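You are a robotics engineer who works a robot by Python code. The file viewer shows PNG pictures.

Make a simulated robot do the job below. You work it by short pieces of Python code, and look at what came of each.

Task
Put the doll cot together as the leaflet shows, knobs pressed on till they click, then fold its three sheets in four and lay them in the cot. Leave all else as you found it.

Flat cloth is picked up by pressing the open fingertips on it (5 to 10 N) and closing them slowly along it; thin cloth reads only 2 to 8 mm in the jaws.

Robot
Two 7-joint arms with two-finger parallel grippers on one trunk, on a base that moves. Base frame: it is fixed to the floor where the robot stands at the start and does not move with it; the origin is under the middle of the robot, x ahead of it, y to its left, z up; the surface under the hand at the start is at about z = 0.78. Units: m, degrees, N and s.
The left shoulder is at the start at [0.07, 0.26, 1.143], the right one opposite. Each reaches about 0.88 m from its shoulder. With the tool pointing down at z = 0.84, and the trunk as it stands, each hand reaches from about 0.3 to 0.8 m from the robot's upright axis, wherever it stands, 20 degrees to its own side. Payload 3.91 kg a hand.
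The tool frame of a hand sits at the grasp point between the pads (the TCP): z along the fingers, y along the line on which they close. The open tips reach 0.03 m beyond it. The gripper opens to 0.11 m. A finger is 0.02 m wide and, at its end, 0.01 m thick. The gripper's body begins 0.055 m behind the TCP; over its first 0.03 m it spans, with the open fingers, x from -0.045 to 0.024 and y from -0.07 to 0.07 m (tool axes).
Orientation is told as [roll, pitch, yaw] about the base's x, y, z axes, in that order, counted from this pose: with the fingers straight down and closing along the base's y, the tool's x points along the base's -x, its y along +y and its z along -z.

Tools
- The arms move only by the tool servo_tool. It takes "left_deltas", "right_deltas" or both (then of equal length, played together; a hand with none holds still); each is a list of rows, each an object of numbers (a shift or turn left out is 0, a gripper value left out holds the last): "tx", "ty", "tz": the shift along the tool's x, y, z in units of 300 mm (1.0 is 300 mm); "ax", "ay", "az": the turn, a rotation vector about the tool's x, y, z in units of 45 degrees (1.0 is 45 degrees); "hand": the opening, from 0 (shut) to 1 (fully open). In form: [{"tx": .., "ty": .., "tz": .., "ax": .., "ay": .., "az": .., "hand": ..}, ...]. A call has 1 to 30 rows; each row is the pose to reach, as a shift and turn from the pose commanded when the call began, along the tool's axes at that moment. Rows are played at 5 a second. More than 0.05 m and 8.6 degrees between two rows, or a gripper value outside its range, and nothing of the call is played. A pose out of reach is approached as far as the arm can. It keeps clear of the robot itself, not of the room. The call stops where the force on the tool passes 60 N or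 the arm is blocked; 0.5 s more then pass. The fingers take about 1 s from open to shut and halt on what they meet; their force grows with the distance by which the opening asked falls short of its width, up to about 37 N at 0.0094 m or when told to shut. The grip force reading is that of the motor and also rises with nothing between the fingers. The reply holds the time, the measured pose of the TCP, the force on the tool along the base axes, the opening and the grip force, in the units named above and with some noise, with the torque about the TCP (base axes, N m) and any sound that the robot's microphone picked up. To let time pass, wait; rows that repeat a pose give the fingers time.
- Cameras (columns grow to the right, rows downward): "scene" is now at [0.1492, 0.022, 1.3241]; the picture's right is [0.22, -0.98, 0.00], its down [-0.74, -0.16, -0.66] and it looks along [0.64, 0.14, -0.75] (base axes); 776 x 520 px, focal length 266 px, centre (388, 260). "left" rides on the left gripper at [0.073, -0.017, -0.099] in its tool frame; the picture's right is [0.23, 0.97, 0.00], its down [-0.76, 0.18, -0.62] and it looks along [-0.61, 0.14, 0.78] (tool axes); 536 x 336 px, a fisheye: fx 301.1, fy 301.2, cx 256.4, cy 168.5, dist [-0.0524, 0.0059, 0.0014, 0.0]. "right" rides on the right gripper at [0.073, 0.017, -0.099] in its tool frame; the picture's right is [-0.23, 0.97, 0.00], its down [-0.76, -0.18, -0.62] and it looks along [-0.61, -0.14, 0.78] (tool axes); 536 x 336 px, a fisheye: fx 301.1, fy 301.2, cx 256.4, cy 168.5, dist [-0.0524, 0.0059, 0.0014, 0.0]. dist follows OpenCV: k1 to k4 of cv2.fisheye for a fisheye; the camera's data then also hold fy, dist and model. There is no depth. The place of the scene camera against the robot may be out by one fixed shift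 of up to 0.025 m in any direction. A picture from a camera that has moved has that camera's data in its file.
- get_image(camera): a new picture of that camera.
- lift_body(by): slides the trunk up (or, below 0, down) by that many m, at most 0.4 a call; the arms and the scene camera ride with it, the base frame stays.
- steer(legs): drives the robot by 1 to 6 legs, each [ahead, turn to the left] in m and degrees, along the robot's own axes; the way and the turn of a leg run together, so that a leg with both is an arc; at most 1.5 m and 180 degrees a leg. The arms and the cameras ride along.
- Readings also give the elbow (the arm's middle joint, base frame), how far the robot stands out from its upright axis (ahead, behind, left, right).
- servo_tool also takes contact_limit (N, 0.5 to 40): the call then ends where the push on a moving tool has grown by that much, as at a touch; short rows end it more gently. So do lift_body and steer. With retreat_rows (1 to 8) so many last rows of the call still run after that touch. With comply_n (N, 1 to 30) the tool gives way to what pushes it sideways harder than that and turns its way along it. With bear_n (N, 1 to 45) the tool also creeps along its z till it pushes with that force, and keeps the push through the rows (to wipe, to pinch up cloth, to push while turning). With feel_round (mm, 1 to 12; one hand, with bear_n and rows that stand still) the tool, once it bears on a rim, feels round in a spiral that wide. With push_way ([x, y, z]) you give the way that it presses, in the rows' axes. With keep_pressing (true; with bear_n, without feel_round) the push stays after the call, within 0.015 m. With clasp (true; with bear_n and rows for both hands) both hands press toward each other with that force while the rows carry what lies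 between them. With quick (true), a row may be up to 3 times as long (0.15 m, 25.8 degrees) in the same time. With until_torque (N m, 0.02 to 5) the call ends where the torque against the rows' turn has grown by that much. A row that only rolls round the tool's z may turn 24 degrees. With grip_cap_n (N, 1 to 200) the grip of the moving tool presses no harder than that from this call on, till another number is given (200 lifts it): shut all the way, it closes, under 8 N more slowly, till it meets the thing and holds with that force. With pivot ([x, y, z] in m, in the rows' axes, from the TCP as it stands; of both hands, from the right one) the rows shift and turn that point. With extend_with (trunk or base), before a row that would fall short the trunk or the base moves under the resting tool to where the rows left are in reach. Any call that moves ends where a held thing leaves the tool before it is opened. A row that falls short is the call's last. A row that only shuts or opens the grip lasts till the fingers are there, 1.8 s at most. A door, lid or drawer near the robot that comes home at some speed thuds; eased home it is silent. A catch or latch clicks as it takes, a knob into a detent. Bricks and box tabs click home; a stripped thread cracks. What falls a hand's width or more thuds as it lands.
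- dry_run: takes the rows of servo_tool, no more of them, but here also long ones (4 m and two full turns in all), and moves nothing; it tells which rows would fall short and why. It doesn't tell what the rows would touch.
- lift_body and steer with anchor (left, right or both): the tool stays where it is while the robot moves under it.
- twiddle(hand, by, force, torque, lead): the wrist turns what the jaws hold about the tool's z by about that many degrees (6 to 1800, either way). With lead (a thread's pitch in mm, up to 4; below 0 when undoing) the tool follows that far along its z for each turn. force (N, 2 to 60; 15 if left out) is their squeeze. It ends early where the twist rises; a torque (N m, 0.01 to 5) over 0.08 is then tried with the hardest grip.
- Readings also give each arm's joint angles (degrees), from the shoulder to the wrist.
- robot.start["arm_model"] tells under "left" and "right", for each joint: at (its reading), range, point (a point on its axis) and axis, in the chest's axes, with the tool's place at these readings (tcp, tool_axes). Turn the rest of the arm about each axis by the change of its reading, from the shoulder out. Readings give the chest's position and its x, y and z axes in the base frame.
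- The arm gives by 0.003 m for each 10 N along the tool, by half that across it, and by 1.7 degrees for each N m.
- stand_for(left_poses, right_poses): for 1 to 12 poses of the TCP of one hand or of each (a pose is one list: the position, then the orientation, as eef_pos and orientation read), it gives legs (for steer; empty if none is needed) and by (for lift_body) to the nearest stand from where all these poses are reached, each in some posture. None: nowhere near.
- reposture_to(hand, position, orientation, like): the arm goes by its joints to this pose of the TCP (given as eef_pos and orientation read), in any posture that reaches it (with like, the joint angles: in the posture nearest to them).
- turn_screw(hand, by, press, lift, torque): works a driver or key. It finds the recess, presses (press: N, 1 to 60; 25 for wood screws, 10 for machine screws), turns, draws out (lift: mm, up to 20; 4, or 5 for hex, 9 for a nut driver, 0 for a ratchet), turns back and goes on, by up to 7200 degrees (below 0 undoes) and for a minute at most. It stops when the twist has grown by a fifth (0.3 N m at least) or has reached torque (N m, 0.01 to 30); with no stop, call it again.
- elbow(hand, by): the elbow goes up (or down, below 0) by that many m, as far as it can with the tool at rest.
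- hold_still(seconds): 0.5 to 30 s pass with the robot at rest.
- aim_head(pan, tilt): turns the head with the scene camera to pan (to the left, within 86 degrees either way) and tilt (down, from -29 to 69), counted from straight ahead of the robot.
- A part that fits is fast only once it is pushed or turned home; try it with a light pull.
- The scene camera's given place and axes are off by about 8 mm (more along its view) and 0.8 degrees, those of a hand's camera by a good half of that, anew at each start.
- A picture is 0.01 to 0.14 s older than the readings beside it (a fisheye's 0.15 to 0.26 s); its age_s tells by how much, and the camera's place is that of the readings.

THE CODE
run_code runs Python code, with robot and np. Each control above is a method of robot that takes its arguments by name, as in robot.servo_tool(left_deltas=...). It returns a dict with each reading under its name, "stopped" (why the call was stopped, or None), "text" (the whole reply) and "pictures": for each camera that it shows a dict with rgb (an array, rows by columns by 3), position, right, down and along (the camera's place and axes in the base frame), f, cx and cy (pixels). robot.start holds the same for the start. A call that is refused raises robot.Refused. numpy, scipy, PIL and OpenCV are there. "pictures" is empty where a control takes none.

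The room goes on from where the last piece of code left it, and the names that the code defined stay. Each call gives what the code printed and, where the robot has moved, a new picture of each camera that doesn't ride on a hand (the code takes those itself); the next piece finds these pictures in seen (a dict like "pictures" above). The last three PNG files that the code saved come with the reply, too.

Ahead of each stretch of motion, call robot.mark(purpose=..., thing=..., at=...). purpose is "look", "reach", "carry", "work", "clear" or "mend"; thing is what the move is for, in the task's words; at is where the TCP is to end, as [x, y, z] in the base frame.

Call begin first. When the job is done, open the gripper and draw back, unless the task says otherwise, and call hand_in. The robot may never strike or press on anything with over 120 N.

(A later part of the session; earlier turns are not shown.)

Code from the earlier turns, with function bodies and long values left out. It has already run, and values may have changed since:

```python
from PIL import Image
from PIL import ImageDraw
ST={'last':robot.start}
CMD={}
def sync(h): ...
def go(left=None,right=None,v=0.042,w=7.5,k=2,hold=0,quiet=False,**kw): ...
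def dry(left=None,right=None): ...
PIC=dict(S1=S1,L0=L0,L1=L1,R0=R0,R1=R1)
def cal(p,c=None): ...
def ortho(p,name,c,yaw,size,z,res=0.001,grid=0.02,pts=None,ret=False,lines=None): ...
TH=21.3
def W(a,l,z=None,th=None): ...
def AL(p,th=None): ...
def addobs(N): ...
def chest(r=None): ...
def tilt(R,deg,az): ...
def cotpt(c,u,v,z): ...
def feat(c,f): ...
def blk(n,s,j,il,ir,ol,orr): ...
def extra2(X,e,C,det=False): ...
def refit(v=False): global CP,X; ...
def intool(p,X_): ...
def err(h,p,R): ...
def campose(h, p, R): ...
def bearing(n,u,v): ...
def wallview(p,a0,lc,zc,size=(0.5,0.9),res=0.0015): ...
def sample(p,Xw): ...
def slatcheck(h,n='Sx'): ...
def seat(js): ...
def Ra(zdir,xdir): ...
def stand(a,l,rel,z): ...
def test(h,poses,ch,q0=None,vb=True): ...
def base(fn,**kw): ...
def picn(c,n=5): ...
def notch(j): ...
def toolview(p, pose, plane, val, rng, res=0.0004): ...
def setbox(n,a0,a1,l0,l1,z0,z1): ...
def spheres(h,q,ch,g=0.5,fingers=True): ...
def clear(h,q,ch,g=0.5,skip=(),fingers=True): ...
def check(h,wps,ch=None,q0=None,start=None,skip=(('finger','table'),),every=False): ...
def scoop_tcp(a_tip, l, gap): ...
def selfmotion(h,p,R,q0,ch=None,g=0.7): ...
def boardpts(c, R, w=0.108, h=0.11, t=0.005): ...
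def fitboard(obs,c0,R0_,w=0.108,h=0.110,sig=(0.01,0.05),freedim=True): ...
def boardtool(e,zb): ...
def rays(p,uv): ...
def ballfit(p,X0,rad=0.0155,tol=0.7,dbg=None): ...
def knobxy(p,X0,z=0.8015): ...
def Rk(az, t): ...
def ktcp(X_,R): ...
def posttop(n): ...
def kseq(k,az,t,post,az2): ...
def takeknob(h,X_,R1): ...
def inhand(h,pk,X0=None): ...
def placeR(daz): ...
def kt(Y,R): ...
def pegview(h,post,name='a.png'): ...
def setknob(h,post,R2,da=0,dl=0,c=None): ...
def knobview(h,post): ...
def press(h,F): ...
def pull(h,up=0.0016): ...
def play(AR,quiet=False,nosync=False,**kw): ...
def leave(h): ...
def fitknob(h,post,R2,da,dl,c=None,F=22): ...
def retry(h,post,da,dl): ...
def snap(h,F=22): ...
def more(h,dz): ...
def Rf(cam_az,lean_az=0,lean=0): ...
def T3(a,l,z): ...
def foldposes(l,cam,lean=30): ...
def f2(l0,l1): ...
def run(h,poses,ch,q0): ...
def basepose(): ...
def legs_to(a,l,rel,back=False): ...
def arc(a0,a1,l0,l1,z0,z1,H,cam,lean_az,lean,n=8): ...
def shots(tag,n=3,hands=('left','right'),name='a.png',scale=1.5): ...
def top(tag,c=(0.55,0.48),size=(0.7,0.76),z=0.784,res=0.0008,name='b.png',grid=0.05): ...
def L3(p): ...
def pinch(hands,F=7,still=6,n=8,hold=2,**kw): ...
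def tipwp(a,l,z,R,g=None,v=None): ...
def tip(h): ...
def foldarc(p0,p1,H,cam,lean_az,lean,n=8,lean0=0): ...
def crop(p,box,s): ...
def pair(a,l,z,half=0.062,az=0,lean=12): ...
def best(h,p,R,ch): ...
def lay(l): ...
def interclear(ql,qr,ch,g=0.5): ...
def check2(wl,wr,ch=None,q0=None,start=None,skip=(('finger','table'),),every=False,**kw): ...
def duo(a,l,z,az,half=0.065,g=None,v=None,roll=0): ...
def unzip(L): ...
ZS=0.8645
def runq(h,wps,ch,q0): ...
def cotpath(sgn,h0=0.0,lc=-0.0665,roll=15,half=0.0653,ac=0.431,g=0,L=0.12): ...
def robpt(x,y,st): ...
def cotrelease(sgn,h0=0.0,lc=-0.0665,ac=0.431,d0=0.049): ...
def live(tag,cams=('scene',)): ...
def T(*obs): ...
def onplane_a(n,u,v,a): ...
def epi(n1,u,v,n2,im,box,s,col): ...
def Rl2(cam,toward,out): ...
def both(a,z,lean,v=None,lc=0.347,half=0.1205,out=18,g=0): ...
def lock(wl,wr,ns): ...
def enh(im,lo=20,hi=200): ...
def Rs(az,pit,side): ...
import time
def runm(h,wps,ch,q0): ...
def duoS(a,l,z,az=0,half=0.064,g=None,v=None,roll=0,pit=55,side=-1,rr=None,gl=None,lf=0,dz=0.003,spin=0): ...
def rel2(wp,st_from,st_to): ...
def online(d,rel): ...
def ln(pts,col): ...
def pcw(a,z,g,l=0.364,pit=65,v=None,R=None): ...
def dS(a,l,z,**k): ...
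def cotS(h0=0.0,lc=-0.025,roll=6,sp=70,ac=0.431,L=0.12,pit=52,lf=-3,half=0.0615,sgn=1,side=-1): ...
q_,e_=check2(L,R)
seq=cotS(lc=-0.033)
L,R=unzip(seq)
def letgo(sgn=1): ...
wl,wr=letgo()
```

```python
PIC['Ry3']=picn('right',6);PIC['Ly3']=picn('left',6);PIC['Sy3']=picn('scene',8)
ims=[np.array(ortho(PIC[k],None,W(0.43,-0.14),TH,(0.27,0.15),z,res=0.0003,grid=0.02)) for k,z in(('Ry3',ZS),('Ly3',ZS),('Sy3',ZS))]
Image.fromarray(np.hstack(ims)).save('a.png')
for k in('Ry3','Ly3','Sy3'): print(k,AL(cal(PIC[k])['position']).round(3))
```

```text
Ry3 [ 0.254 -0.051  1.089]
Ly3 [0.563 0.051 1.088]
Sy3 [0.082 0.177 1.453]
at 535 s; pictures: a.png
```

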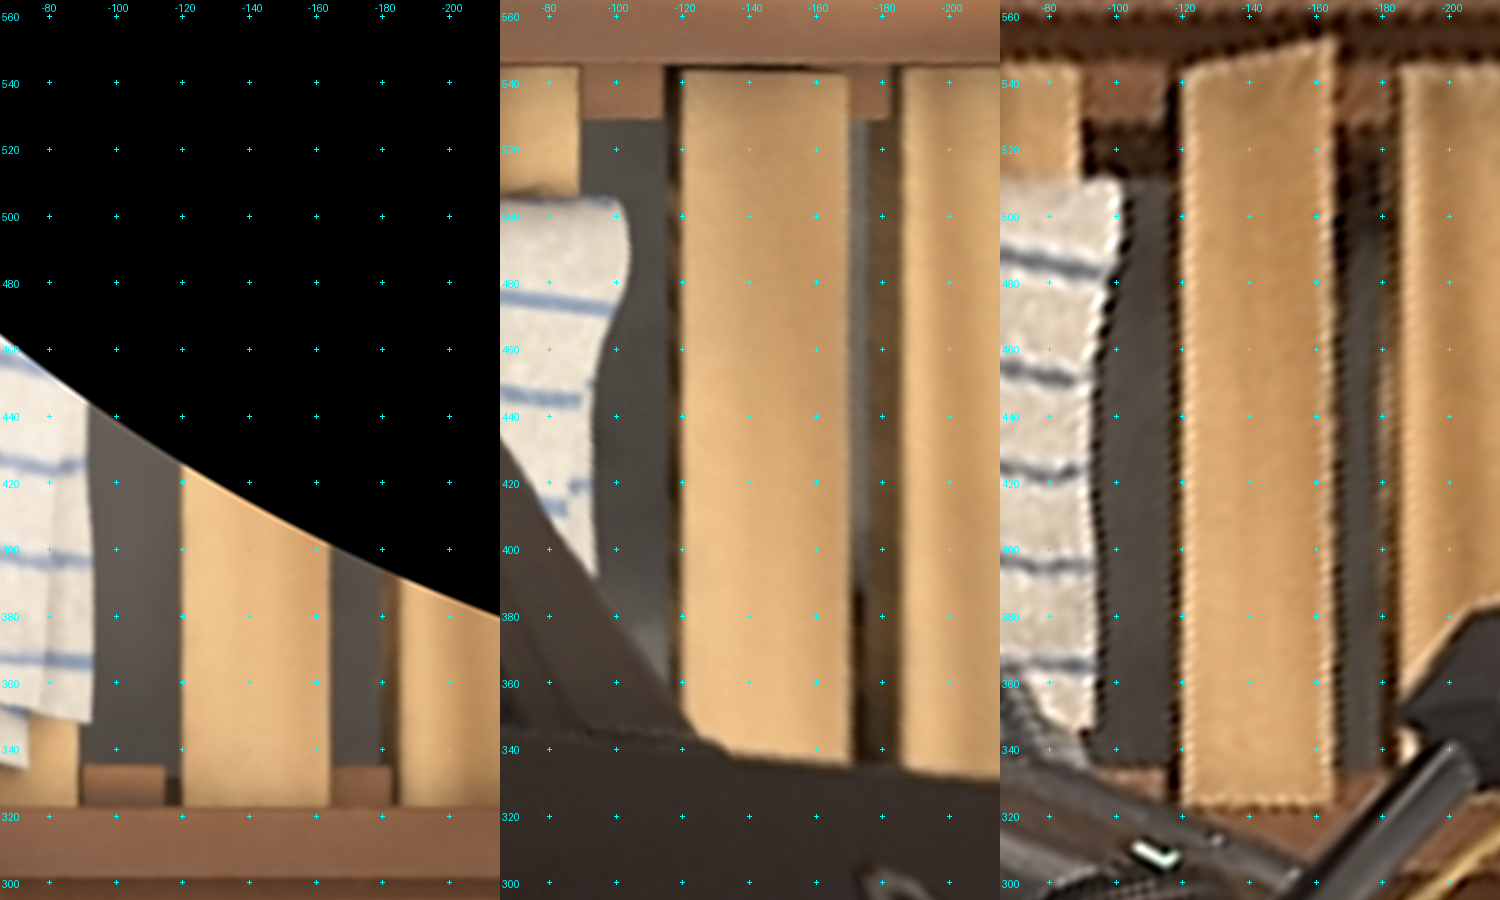

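```python
RN=tilt(Rk(0,25),8,TH+90+180)
wr=[tipwp(0.40,-0.165,0.945,RN,0),tipwp(0.43,-0.179,0.89,RN,0,0.025),tipwp(0.43,-0.179,ZS+0.0075,RN,0,0.012)]
wl=[tipwp(0.49,0.02,1.08,Rf(0,0,-5),0.04/0.11)]
q_,e_=check2(wl,wr,skip=(('finger','cot'),))
robot.mark(purpose='mend',thing='slat',at=L3(wr[-1][0]))
go(left=wl,right=wr,quiet=True)
print(tip('right'))
r=go(right=[tipwp(0.43,-0.1625,ZS+0.0075,RN,0,0.004)],k=0,contact_limit=4)
print(tip('right'))
shots('y4',3)
top('y4',c=(0.43,-0.06),size=(0.4,0.56),z=ZS,res=0.0006)
```

```text
12 rows; inter (0.116, 'house', 'cam') ik {'left': 0.0, 'right': 0.0} clear {'left': (0.04, 'house', 'blue'), 'right': (0.024, 'house', 'yellow')}
  end [ 123.   32. -118.  111.  -75.   18.   39.] [  82.   -7. -103.   60.  -52.  -13.  -81.]
[ 0.4309 -0.1802  0.8711]
t 539.0 stopped: None base [-0.1212, 0.257, -33.8] chest z 1.2596
  right [0.4474, 0.0021, 0.8977] [8.7, 24.6, -155.1] F [-0.1, 0.0, 0.5] T [-0.01, 0.03, 0.02] w 0.0 gf 28.4 q [85.4, -9.1, -111.4, 62.9, -48.2, -10.0, -73.5] el [0.148, -0.13, 1.219]
  >> right joints allow a turn about the tool's z of: [290.0, -120.0]
[ 0.4302 -0.1643  0.8707]
at 539 s; pictures: scene, a.png, b.png
```

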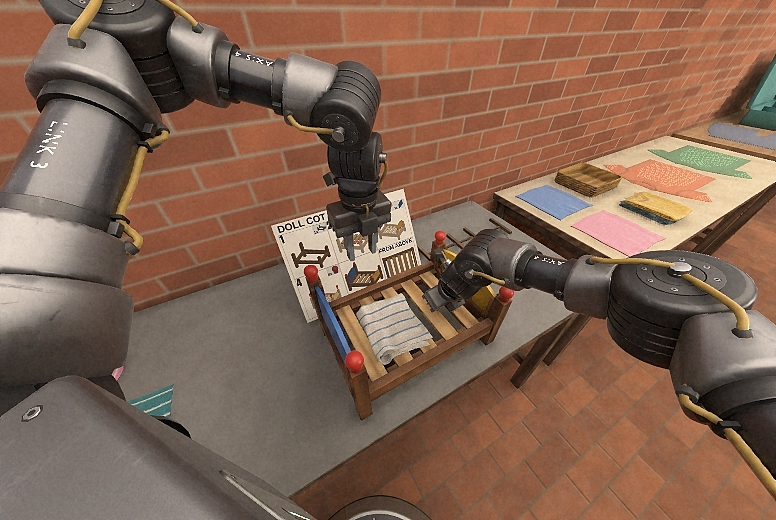

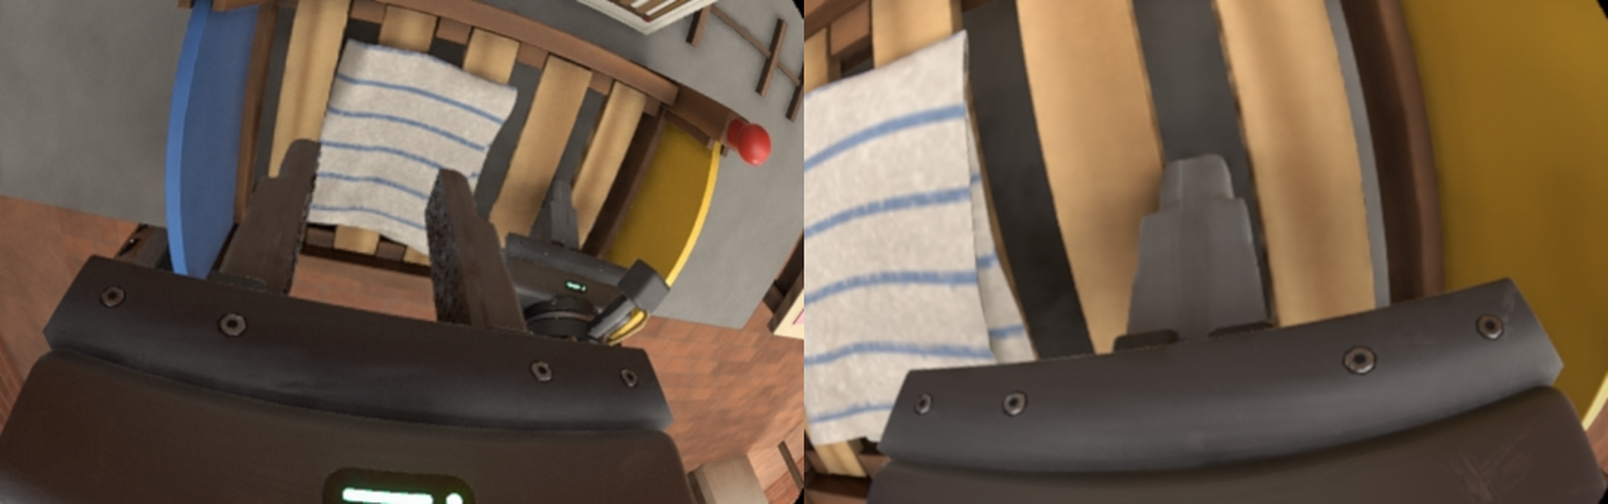

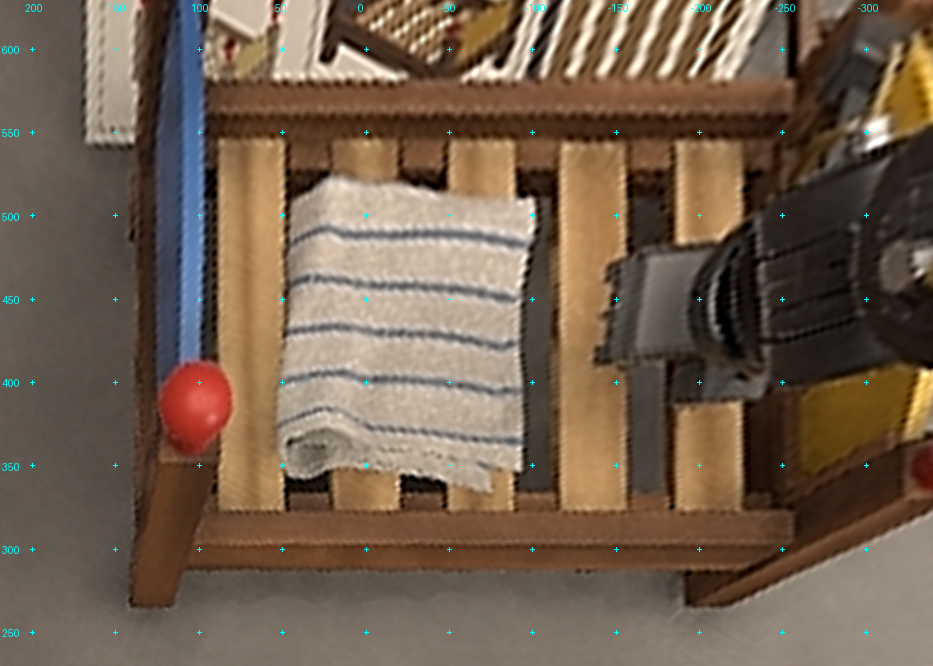

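```python
b=basepose(); print(b)
def lineB(d): return (b[0]+d*np.cos(np.radians(b[2])),b[1]+d*np.sin(np.radians(b[2])))
def pair(a,l,z,az=0,half=0.128,lean=0,g=0,v=None,outl=0,outr=0,camr=90):
    """two hands on a line across (az = direction of the sheet's long axis); closing along az; lean>0: bodies lean away"""
    d=np.array([-np.sin(np.radians(az)),np.cos(np.radians(az))])
    Rl=tilt(Rf(90+az,az,lean),outl,TH+az+90+180); Rr=tilt(Rf(camr+az,az,lean),outr,TH+az-90+180)
    return tipwp(a+d[0]*half,l+d[1]*half,z,Rl,g,v),tipwp(a-d[0]*half,l-d[1]*half,z,Rr,g,v)
qL=ST['last']['left_joint angles'];qR=ST['last']['right_joint angles']
def tealseq(lc=0.40,camr=90):
    k=dict(camr=camr)
    return [pair(0.437,0.665,0.95,az=-2.7,**k),pair(0.437,0.665,0.782,az=-2.7,**k),pair(0.42,0.66,0.96,az=-2.7,**k),pair(0.225,lc,0.96,**k),pair(0.225,lc,0.905,**k),pair(0.30,lc,0.85,lean=8,**k),pair(0.351,lc,0.797,lean=15,**k),pair(0.37,lc,0.87,lean=10,**k)]
t0=time.time()
for d in(-0.15,-0.2,-0.25):
  for rel in(0,7,14,21):
    a0,l0=lineB(d);ch=stand(a0,l0,rel,1.25)
    L,R=unzip(tealseq()); ol,ql_=run('left',[('',w[0],w[1]) for w in L],ch,[90,15,-115,90,-65,0,-80]); o2,qr_=run('right',[('',w[0],w[1]) for w in R],ch,[85,5,-120,100,-65,-20,-80])
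    L,R=unzip(tealseq(camr=-90)); o3,qr3=run('right',[('',w[0],w[1]) for w in R],ch,[85,5,-120,100,-65,-20,100])
    print(d,rel,(round(a0,3),round(l0,3)),ol,o2,o3,ql_.round(),qr_.round(),qr3[6].round())
print(time.time()-t0)
```

```text
[ -0.0196   0.2835 -55.1   ]
-0.15 0 (np.float64(-0.105), np.float64(0.406)) [0, 0, 0, 0, 0, 0, 0, 0] [18, 37, 22, 0, 0, 0, 0, 0] [18, 38, 22, 0, 0, 0, 0, 0] [  93.   14. -114.   94.  -68.   11.   80.] [  93.   15. -115.   95.  -68.   11. -101.] 79.0
-0.15 7 (np.float64(-0.105), np.float64(0.406)) [0, 0, 0, 0, 0, 0, 0, 0] [0, 0, 0, 22, 2, 0, 0, 0] [0, 0, 0, 22, 2, 0, 0, 0] [  93.    4. -115.   85.  -68.   15.   74.] [  97.   24. -122.  105.  -61.    9.  -94.] 86.0
-0.15 14 (np.float64(-0.105), np.float64(0.406)) [0, 0, 0, 0, 0, 0, 0, 0] [0, 0, 0, 57, 35, 0, 0, 0] [0, 0, 0, 57, 35, 0, 0, 0] [  93.   -6. -116.   75.  -69.   18.   68.] [  97.   34. -121.  112.  -63.    5.  -91.] 89.0
-0.15 21 (np.float64(-0.105), np.float64(0.406)) [0, 0, 0, 0, 0, 0, 0, 0] [0, 0, 0, 92, 67, 4, 0, 0] [0, 0, 0, 92, 67, 4, 0, 0] [  92.  -17. -117.   62.  -71.   23.   60.] [  97.   44. -121.  119.  -64.    2.  -88.] 92.0
-0.2 0 (np.float64(-0.134), np.float64(0.448)) [0, 0, 0, 0, 0, 0, 0, 0] [1, 23, 6, 0, 0, 0, 0, 0] [1, 23, 7, 0, 0, 0, 0, 0] [  93.    6. -115.   83.  -68.   15.   77.] [  94.   19. -116.   90.  -68.   13. -109.] 70.0
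-0.2 7 (np.float64(-0.134), np.float64(0.448)) [0, 0, 0, 0, 0, 0, 0, 0] [0, 0, 0, 11, 0, 0, 0, 0] [0, 0, 0, 11, 0, 0, 0, 0] [  92.   -4. -116.   72.  -69.   20.   70.] [  96.   29. -121.  100.  -64.   11. -103.] 76.0
-0.2 14 (np.float64(-0.134), np.float64(0.448)) [0, 0, 0, 0, 0, 0, 0, 0] [0, 0, 0, 46, 24, 0, 0, 0] [0, 0, 0, 46, 24, 0, 0, 0] [  92.  -16. -118.   59.  -70.   25.   62.] [  96.   39. -120.  107.  -65.    7. -100.] 80.0
-0.2 21 (np.float64(-0.134), np.float64(0.448)) [0, 0, 0, 0, 0, 0, 39, 30] [0, 0, 0, 79, 55, 0, 0, 0] [0, 0, 0, 79, 55, 0, 0, 0] [  84.  -22. -103.   45.  -83.   10.   47.] [  95.   51. -119.  114.  -68.    4.  -98.] 82.0
-0.25 0 (np.float64(-0.163), np.float64(0.489)) [0, 0, 0, 0, 0, 0, 0, 0] [0, 12, 0, 0, 0, 0, 0, 0] [0, 12, 0, 0, 0, 0, 0, 0] [  92.   -2. -117.   68.  -69.   21.   72.] [  94.   21. -118.   83.  -69.   15. -118.] 61.0
-0.25 7 (np.float64(-0.163), np.float64(0.489)) [0, 0, 0, 0, 0, 0, 0, 0] [0, 0, 0, 0, 0, 0, 0, 0] [0, 0, 0, 0, 0, 0, 0, 0] [  91.  -14. -120.   54.  -70.   27.   63.] [  94.   33. -116.   92.  -70.   11. -114.] 65.0
-0.25 14 (np.float64(-0.163), np.float64(0.489)) [0, 0, 0, 0, 0, 0, 47, 29] [0, 0, 0, 25, 4, 0, 0, 0] [0, 0, 0, 24, 3, 0, 0, 0] [  89.  -22. -117.   46.  -73.   25.   56.] [  96.   43. -120.  101.  -67.    9. -110.] 70.0
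-0.25 21 (np.float64(-0.163), np.float64(0.489)) [0, 24, 0, 0, 0, 15, 85, 74] [0, 0, 0, 56, 33, 0, 0, 0] [0, 0, 0, 56, 33, 0, 0, 0] [ 81. -22. -94.  45. -83.   1.  46.] [  96.   55. -118.  108.  -70.    6. -108.] 72.0
3.742873430252075
at 539 s; pictures: none, as the robot has not moved
```

```python
for h in('left','right'): sync(h)
C_=(*lineB(-0.25),6.5); gP=0.044/0.11
pl,pr=pair(0.40,0.665,1.10,az=-2.7,g=gP)
tl,tr=tip('left'),tip('right')
wl=[rel2(pl,C_,b)]
wr=[tipwp(tr[0]-0.005,tr[1]+0.002,0.91,RN,0,0.02),tipwp(0.39,-0.16,1.02,Rf(10,180,10),0.2),rel2(pr,C_,b)]
q_,e_=check2(wl,wr,skip=(('finger','cot'),))
worst=(9,)
for d,rel in [(-x,b[2]) for x in np.linspace(0,0.25,6)]+[(-0.25,r_) for r_ in np.linspace(b[2],6.5,14)]:
    ch=stand(*lineB(d),rel,1.25); worst=min(worst,clear('left',q_['left'],ch),clear('right',q_['right'],ch))
print(worst)
if worst[0]>0.035:
    robot.mark(purpose='clear',thing='slat',at=L3(wr[-1][0]))
    go(left=wl,right=wr)
    PIC['Sy5']=picn('scene',10); enh(crop('Sy5',(320,250,510,400),7),10,230).save('c.png')
```

```text
10 rows; inter (0.071, 'house', 'cam') ik {'left': 0.0, 'right': 0.0} clear {'left': (0.089, 'finger', 'FL'), 'right': (0.039, 'house', 'yellow')}
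  end [ 120.   20. -123.   81.  -73.   31.   47.] [ 117.   -3. -111.   75.  -75.   32.  -94.]
(0.054, 'finger', 'NL')
t 542.0 stopped: None base [-0.1212, 0.257, -33.8] chest z 1.2598
  left [0.5091, 0.1219, 1.1305] [0.1, 0.5, -132.8] F [-0.4, 0.4, -0.1] T [-0.06, -0.05, 0.01] w 0.0421 gf 0.1 q [120.5, 20.1, -123.7, 81.1, -72.9, 31.1, 47.8] el [0.407, 0.343, 1.43]
  right [0.3345, -0.0656, 1.1307] [0.0, 0.2, -132.8] F [0.3, 0.1, -0.2] T [-0.01, 0.03, 0.0] w 0.0452 gf 0.1 q [119.6, -3.4, -116.2, 77.0, -69.2, 34.9, -90.6] el [0.1, -0.143, 1.434]
  >> left joints allow a turn about the tool's z of: [230.0, -120.0] | right joints allow a turn about the tool's z of: [270.0, -100.0]
at 542 s; pictures: scene, c.png
```

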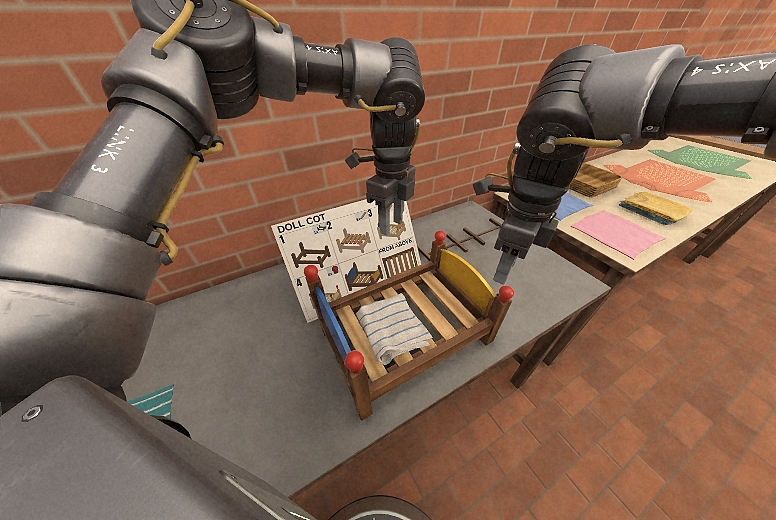

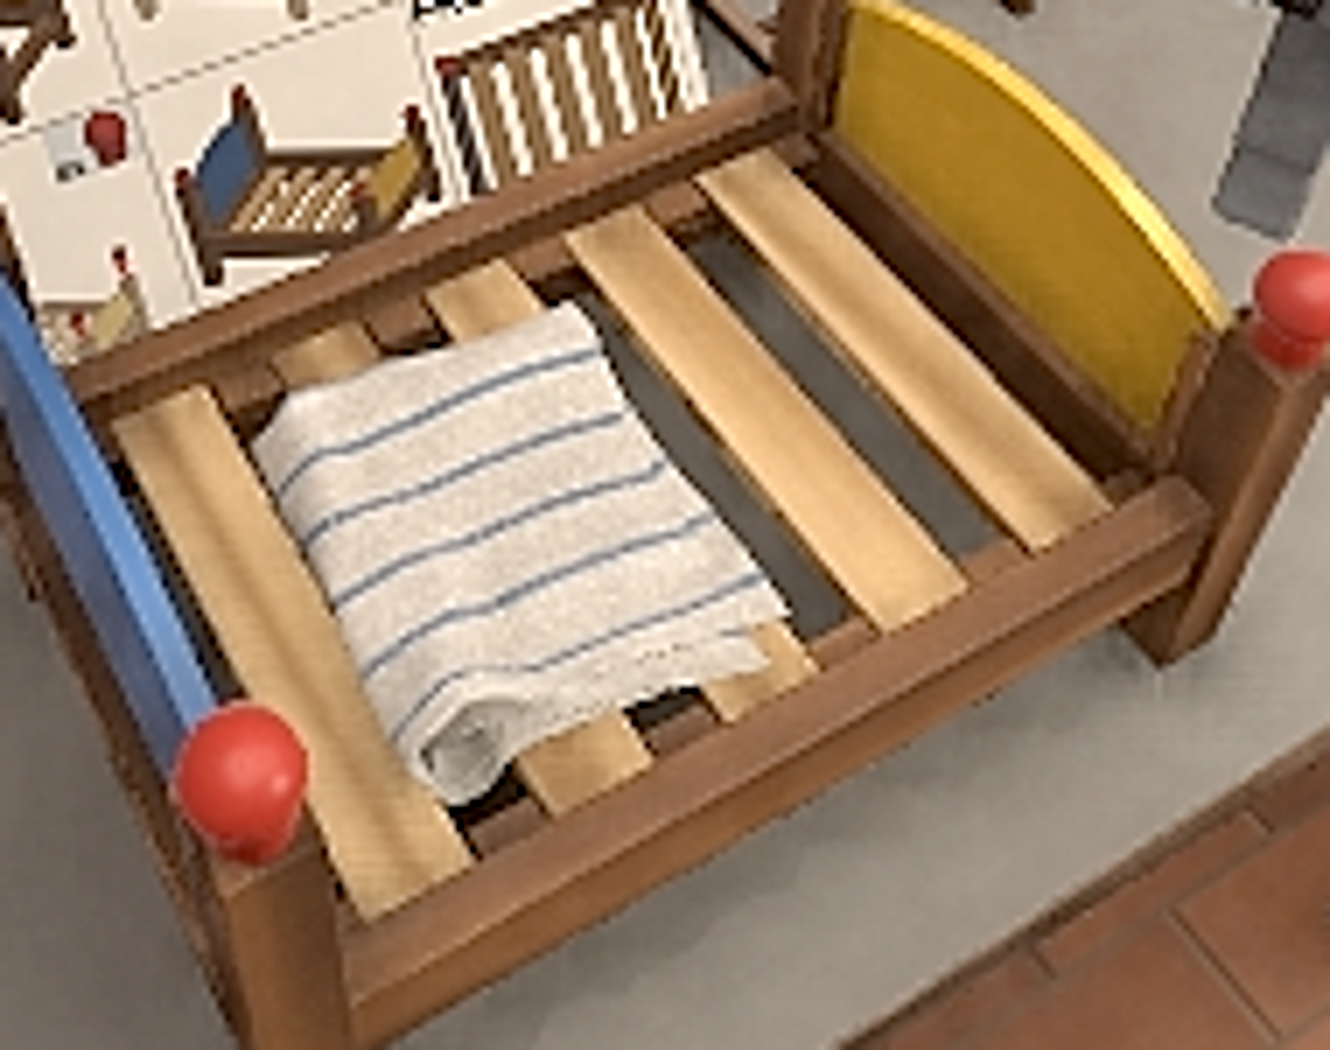

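```python
robot.mark(purpose='reach',thing='teal sheet',at=L3(pair(0.437,0.665,0.782)[0][0]))
base('steer',legs=[[-0.25,0],[0,round(6.5-b[2],1)]])
print(basepose(),tip('left'),tip('right'))
r=robot.aim_head(pan=0,tilt=45); ST['last']=r
top('t0',c=(0.53,0.62),size=(0.7,0.6),z=0.7815,res=0.0007)
shots('t0',4)
```

```text
t 546.7 stopped: None base [-0.3354, 0.3918, 29.3] chest z 1.2598
  left [0.0765, 0.8916, 1.1306] [0.0, 0.3, -70.1] F [0.0, -0.4, -0.1] T [0.04, 0.0, 0.01] w 0.0421 gf 0.0 q [120.4, 20.1, -123.6, 80.8, -72.9, 31.3, 47.6] el [-0.168, 0.904, 1.429]
  right [0.1622, 0.6504, 1.1303] [0.0, 0.2, -70.2] F [0.0, 0.4, -0.1] T [-0.06, -0.01, 0.0] w 0.0452 gf 0.1 q [119.5, -3.4, -116.1, 77.1, -69.2, 34.8, -90.5] el [0.123, 0.406, 1.433]
[-0.1702  0.4869  8.    ] [0.3952 0.8031 1.1006] [0.3874 0.5472 1.1003]
at 548 s; pictures: scene, b.png, a.png
```

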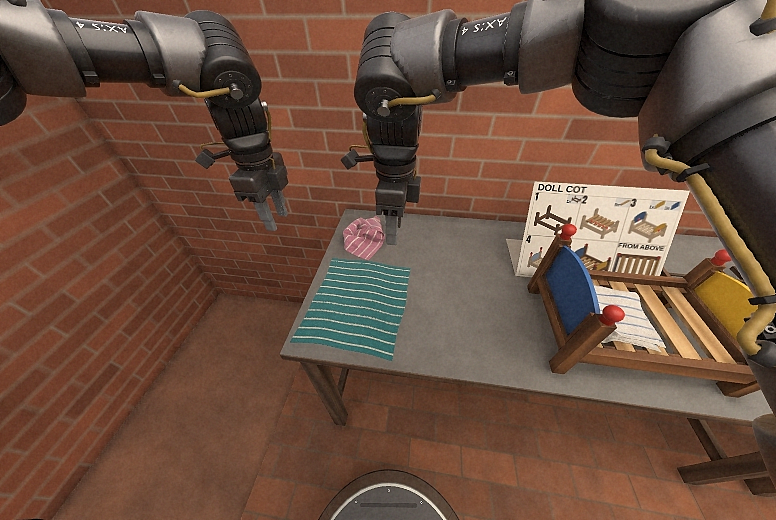

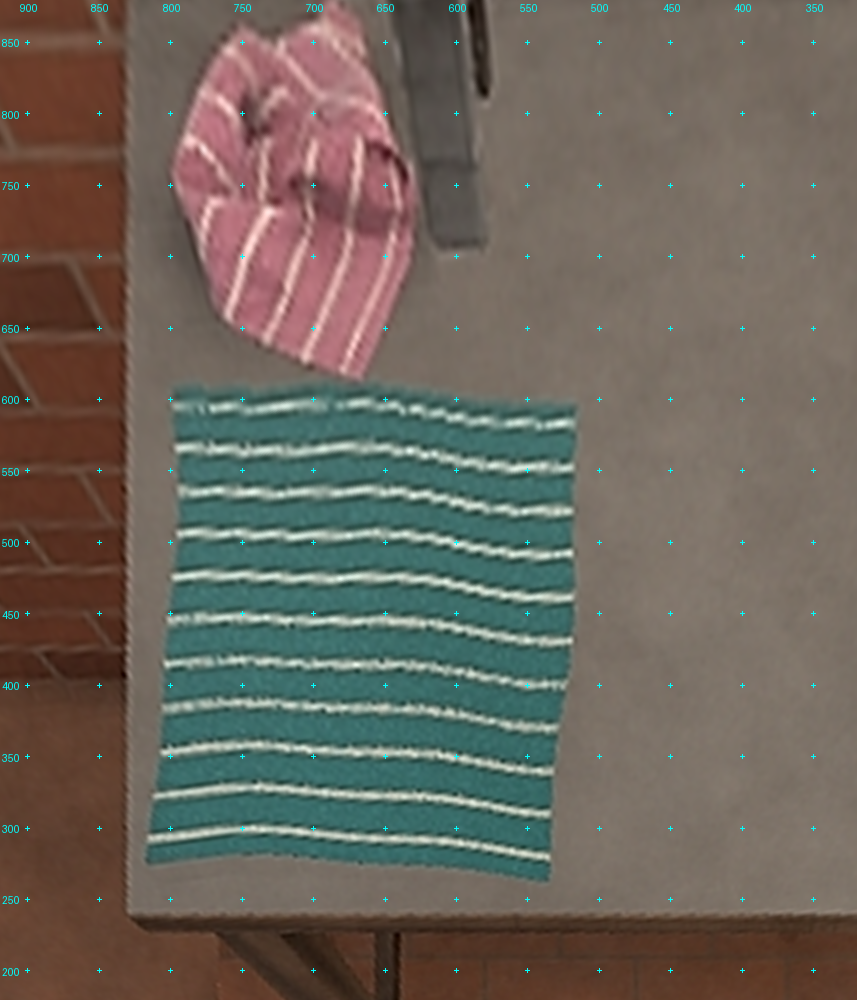

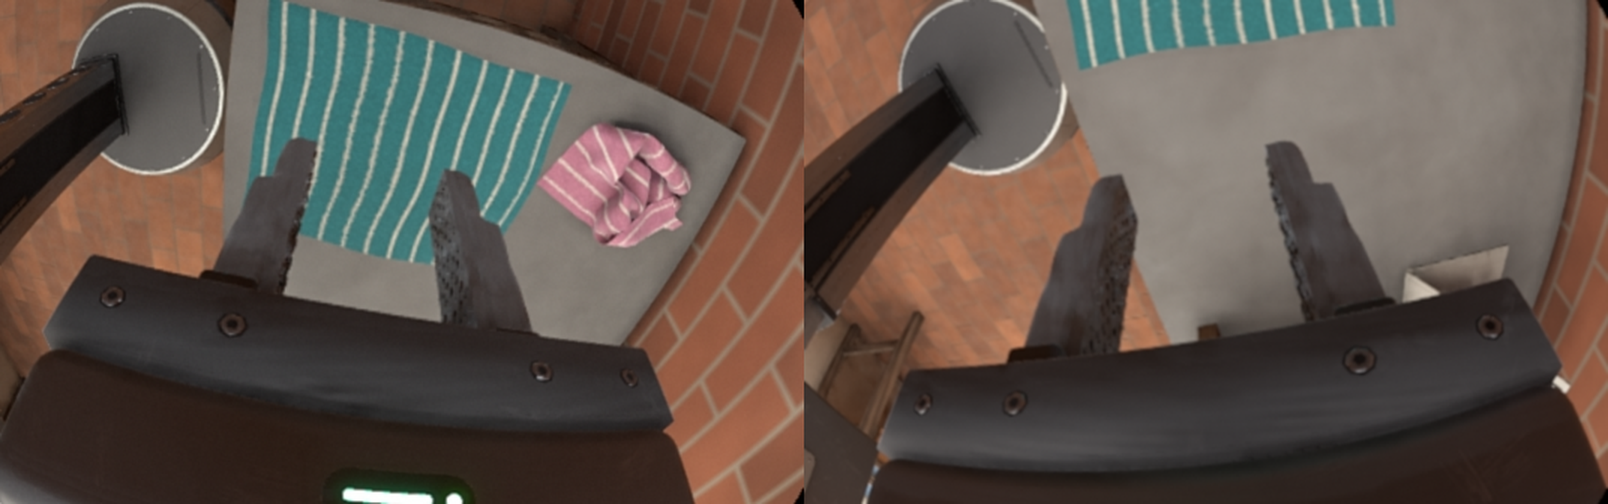

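```python
i1=ortho(PIC['Lt0'],None,W(0.44,0.67),TH,(0.40,0.36),0.7815,res=0.0005,grid=0.02)
i2=ortho(PIC['Rt0'],None,W(0.44,0.58),TH,(0.40,0.2),0.7815,res=0.0005,grid=0.02)
Image.fromarray(np.hstack([np.array(i1),np.array(i2)])).save('a.png')
Rp=Rf(90-3,0,0)
wl=[tipwp(0.44,0.79,0.84,Rp,gP),tipwp(0.4435,0.789,0.789,Rp,gP,0.015)]
wr=[tipwp(0.43,0.535,0.84,Rp,gP),tipwp(0.4305,0.533,0.789,Rp,gP,0.015)]
q_,e_=check2(wl,wr)
L,R=unzip(tealseq()[2:]); check2(L,R,q0=q_,start=e_)
```

```text
12 rows; inter (0.103, 'block', 'cam') ik {'left': 0.0, 'right': 0.0} clear {'left': (0.088, 'house', 'table'), 'right': (0.088, 'house', 'table')}
  end [  81.    9. -121.   44.  -61.   16.   31.] [  81.   -9. -123.   47.  -60.   15. -107.]
22 rows; inter (0.102, 'block', 'cam') ik {'left': 0.0, 'right': 0.0} clear {'left': (0.1, 'house', 'table'), 'right': (0.084, 'block', 'NL')}
  end [  90.  -17. -122.   50.  -69.   29.   61.] [  93.   34. -117.   92.  -69.   11. -114.]
at 548 s; pictures: a.png
```

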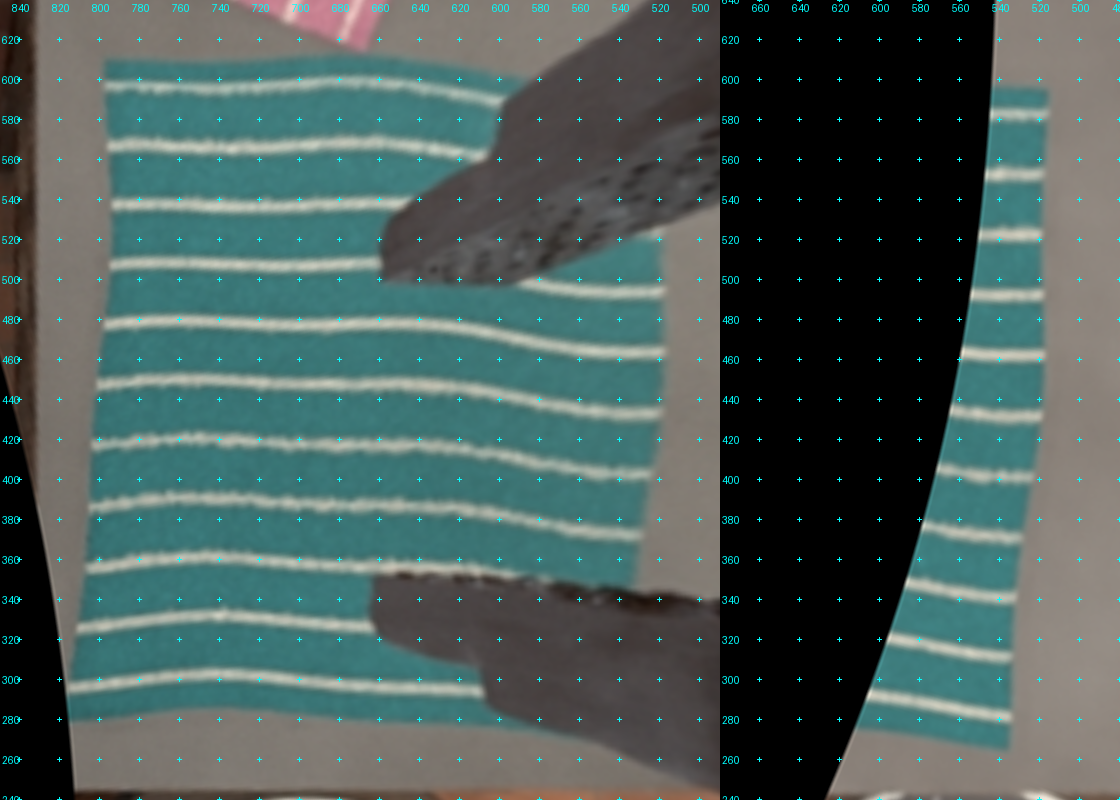

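```python
wl=[tipwp(0.443,0.788,0.84,Rp,gP),tipwp(0.445,0.787,0.786,Rp,gP,0.015)]
wr=[tipwp(0.43,0.535,0.84,Rp,gP),tipwp(0.431,0.5345,0.786,Rp,gP,0.015)]
robot.mark(purpose='reach',thing='teal sheet',at=L3(wl[-1][0]))
go(left=wl,right=wr,quiet=True)
print(tip('left'),tip('right'))
pinch(['left','right'],F=7,still=4,n=8,hold=2)
print(tip('left'),tip('right'))
shots('t1',2)
```

```text
[0.4442 0.7878 0.7866] [0.4313 0.5347 0.7861]
t 566.0 stopped: None base [-0.3354, 0.3918, 29.3] chest z 1.2594
  left [0.1279, 0.895, 0.8117] [0.2, 0.1, -71.6] F [-1.2, -0.5, 7.7] T [0.04, 0.01, 0.01] w 0.0023 gf 37.2 q [81.5, 7.2, -126.6, 43.9, -56.1, 19.3, 34.7] el [-0.084, 0.855, 1.185]
  right [0.2064, 0.6547, 0.8117] [0.2, 0.2, -71.5] F [0.6, 0.3, 5.4] T [-0.05, -0.06, 0.01] w 0.0027 gf 18.5 q [80.7, -9.9, -125.3, 44.9, -58.5, 16.0, -107.0] el [0.127, 0.454, 1.183]
  >> left joints allow a turn about the tool's z of: [220.0, -180.0] | right joints allow a turn about the tool's z of: [360.0, -80.0]
[0.4444 0.7875 0.7817] [0.4302 0.5351 0.7817]
at 566 s; pictures: scene, a.png
```

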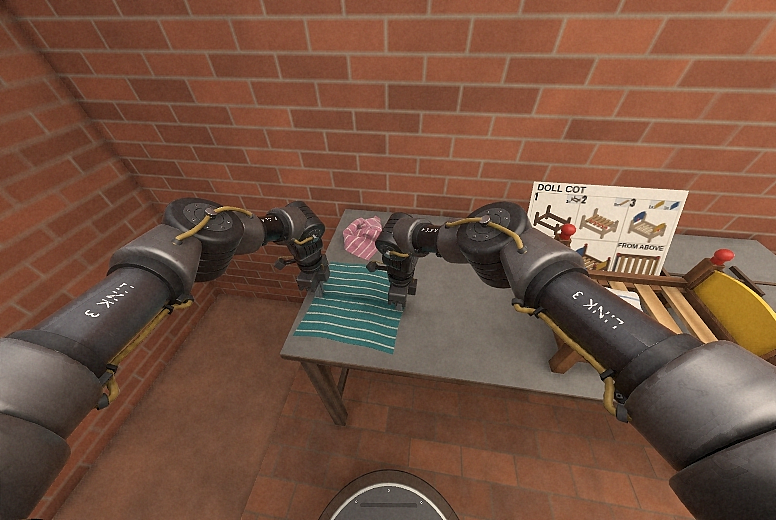

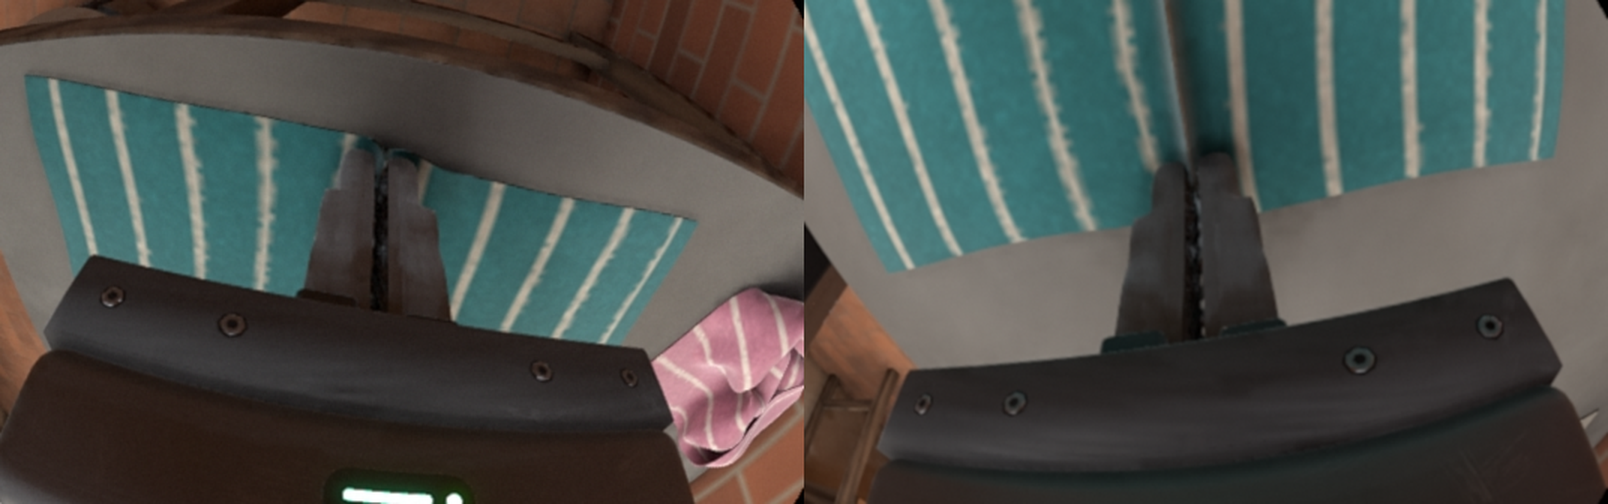

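```python
for h in('left','right'): sync(h); CMD[h][2]=0.
H=0.1258; lc=0.405
seq=[pair(0.4373,0.6613,0.80,az=-3.2,half=H,v=0.012),pair(0.437,0.661,0.93,az=-3.2,half=H,v=0.024),pair(0.41,0.63,0.975,az=-2.7,half=H,v=0.026),pair(0.212,lc,0.965,half=H,lean=4,v=0.03)]
L,R=unzip(seq); q_,e_=check2(L,R)
seq2=[pair(0.21,lc,0.905,half=H,lean=4,v=0.02),pair(0.25,lc,0.885,half=H,lean=5,v=0.016),pair(0.305,lc,0.85,half=H,lean=8,v=0.016),pair(0.351,lc,0.797,half=H,lean=14,v=0.013)]
L2,R2=unzip(seq2); check2(L2,R2,q0=q_,start=e_)
robot.mark(purpose='work',thing='teal sheet',at=L3(L2[-1][0]))
go(left=L,right=R,k=3)
print(tip('left'),tip('right'))
shots('t2',2)
```

```text
22 rows; inter (0.097, 'block', 'cam') ik {'left': 0.0, 'right': 0.0} clear {'left': (0.084, 'house', 'table'), 'right': (0.084, 'house', 'table')}
  end [ 104.   -3. -107.  111.  -67.   11.  105.] [ 108.   40. -116.  141.  -69.    2.  -74.]
18 rows; inter (0.099, 'block', 'cam') ik {'left': 0.0, 'right': 0.0} clear {'left': (0.084, 'house', 'table'), 'right': (0.084, 'house', 'table')}
  end [  80.  -22. -132.   36.  -66.   35.   56.] [  83.   30. -117.   83.  -66.   10. -118.]
t 571.1 stopped: None base [-0.3353, 0.3918, 29.3] chest z 1.2587
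  left [0.0058, 0.5734, 0.9917] [-4.2, -0.2, -69.0] F [-0.1, 0.0, -0.1] T [-0.02, -0.03, -0.01] w 0.0023 gf 37.5 q [102.5, -2.6, -105.6, 111.2, -69.2, 9.9, 105.0] el [-0.052, 0.793, 1.332]
  right [0.0986, 0.3395, 0.9931] [-4.2, -0.4, -68.9] F [0.1, 0.3, -0.4] T [-0.01, 0.01, 0.01] w 0.0023 gf 18.5 q [106.0, 39.8, -113.5, 141.0, -71.5, 1.9, -73.5] el [0.226, 0.154, 1.332]
  >> left joints allow a turn about the tool's z of: [280.0, -70.0] | right joints allow a turn about the tool's z of: [240.0, -90.0]
[0.2115 0.532  0.9618] [0.213  0.2803 0.9632]
at 572 s; pictures: scene, a.png
```

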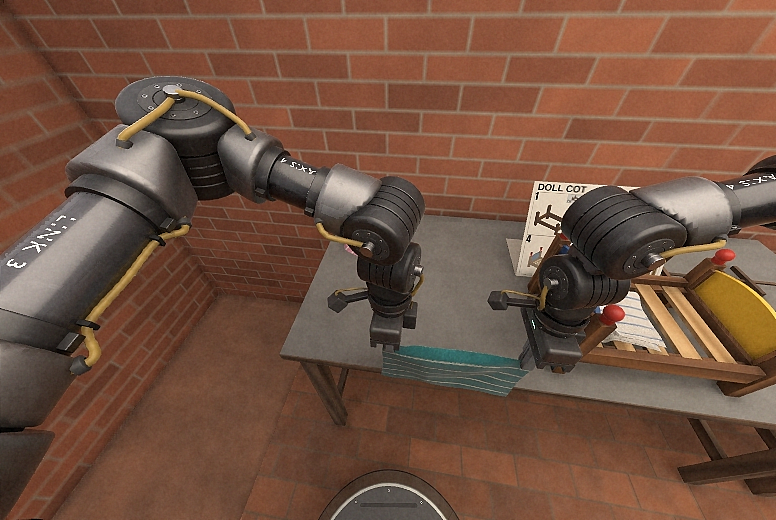

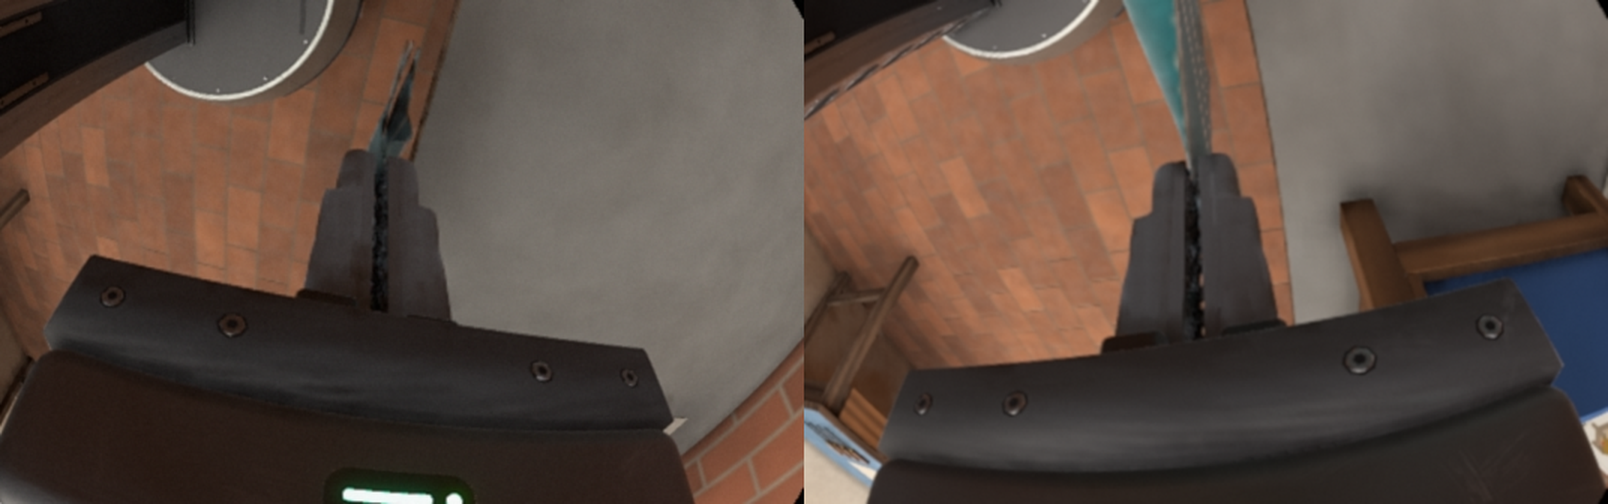

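```python
seq2=[pair(0.212,lc,0.90,half=H,lean=4,v=0.02),pair(0.25,lc,0.875,half=H,lean=5,v=0.016),pair(0.305,lc,0.84,half=H,lean=8,v=0.016),pair(0.336,lc,0.808,half=H,lean=10,v=0.013),pair(0.352,lc,0.795,half=H,lean=11,v=0.009)]
L2,R2=unzip(seq2); dry(L2,R2)
go(left=L2,right=R2)
print(tip('left'),tip('right'))
shots('t3',2)
top('t3',c=(0.34,0.42),size=(0.44,0.6),res=0.0006)
```

```text
19 rows: every row is in reach
t 575.9 stopped: None base [-0.3354, 0.3918, 29.3] chest z 1.2588
  left [0.1393, 0.6242, 0.8208] [-10.9, 0.1, -68.8] F [-0.4, -0.1, 0.3] T [-0.05, -0.08, 0.0] w 0.0023 gf 37.3 q [82.4, -18.1, -129.4, 47.2, -61.7, 28.1, 63.4] el [-0.027, 0.7, 1.193]
  right [0.2323, 0.3899, 0.8226] [-10.8, -0.3, -69.0] F [0.2, 0.5, -0.6] T [-0.03, 0.07, 0.01] w 0.0023 gf 18.0 q [85.0, 30.5, -120.2, 87.5, -61.9, 6.8, -114.7] el [0.233, 0.217, 1.214]
  >> left joints allow a turn about the tool's z of: [250.0, -140.0] | right joints allow a turn about the tool's z of: [290.0, -60.0]
[0.3509 0.531  0.7913] [0.3524 0.2788 0.7931]
at 576 s; pictures: scene, a.png, b.png
```

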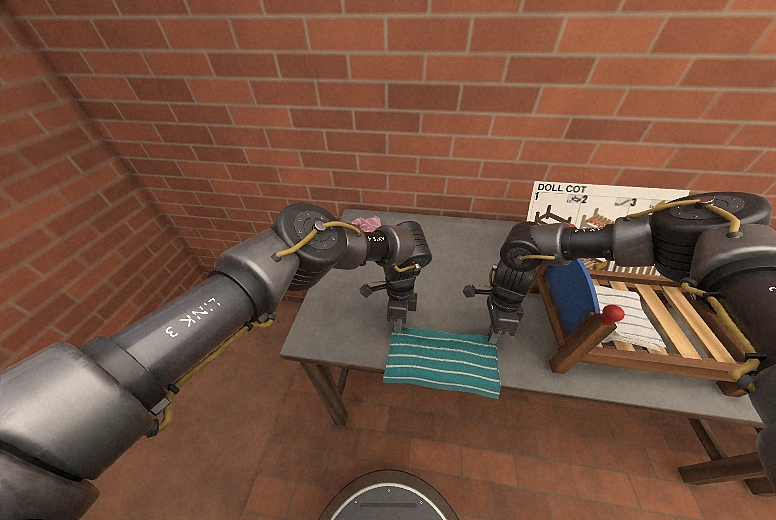

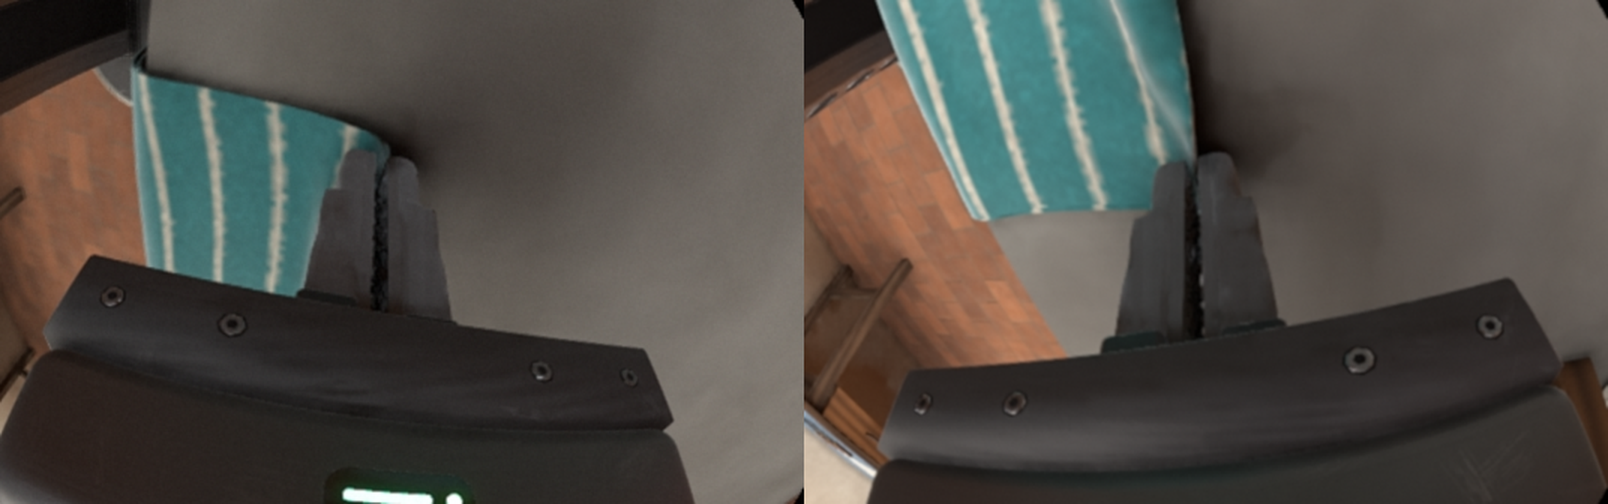

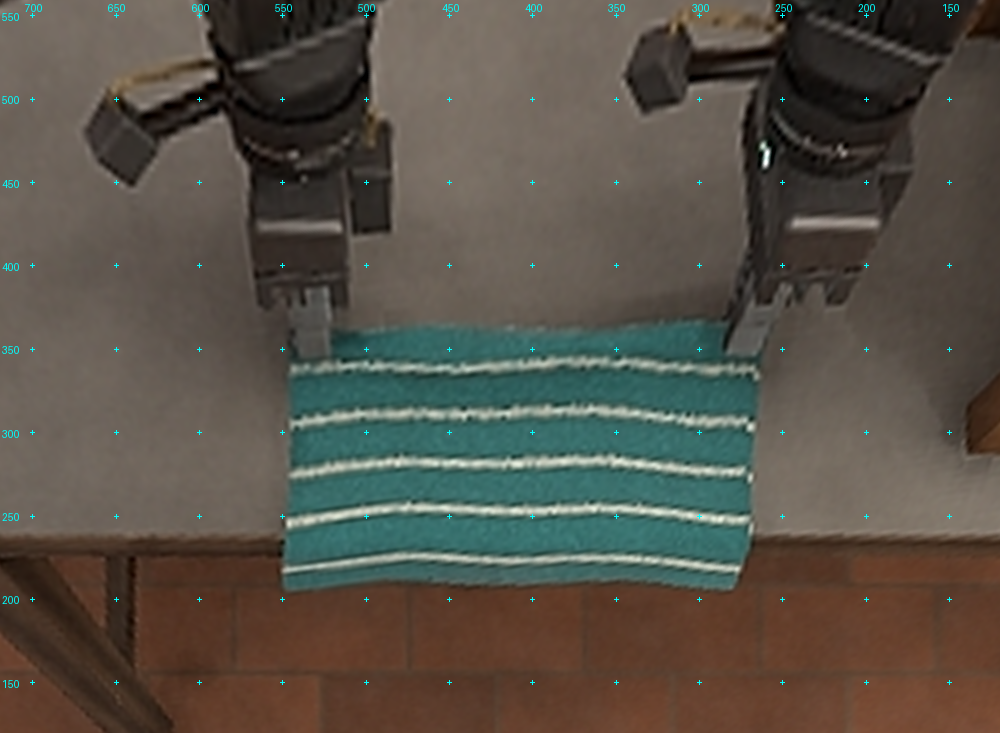

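```python
PIC['Lt3']=picn('left',6);PIC['Rt3']=picn('right',6)
box=(60,10,180,110);s=9
im=enh(crop('Lt3',box,s),0,170);D=ImageDraw.Draw(im);pc=cal(PIC['Lt3'])
for a in (0.21,0.22,0.23,0.24):
    ln([(a,0.547,z) for z in np.linspace(0.74,0.79,6)],(255,255,0) if a==0.24 else (255,0,255))
for z in (0.74,0.75,0.76,0.77,0.78):
    ln([(a,0.547,z) for a in np.linspace(0.205,0.25,6)],(255,255,0) if z==0.78 else (255,0,255))
im.save('a.png')
enh(crop('St3',(370,315,515,410),8),10,220).save('b.png')
```

```text
at 576 s; pictures: a.png, b.png
```

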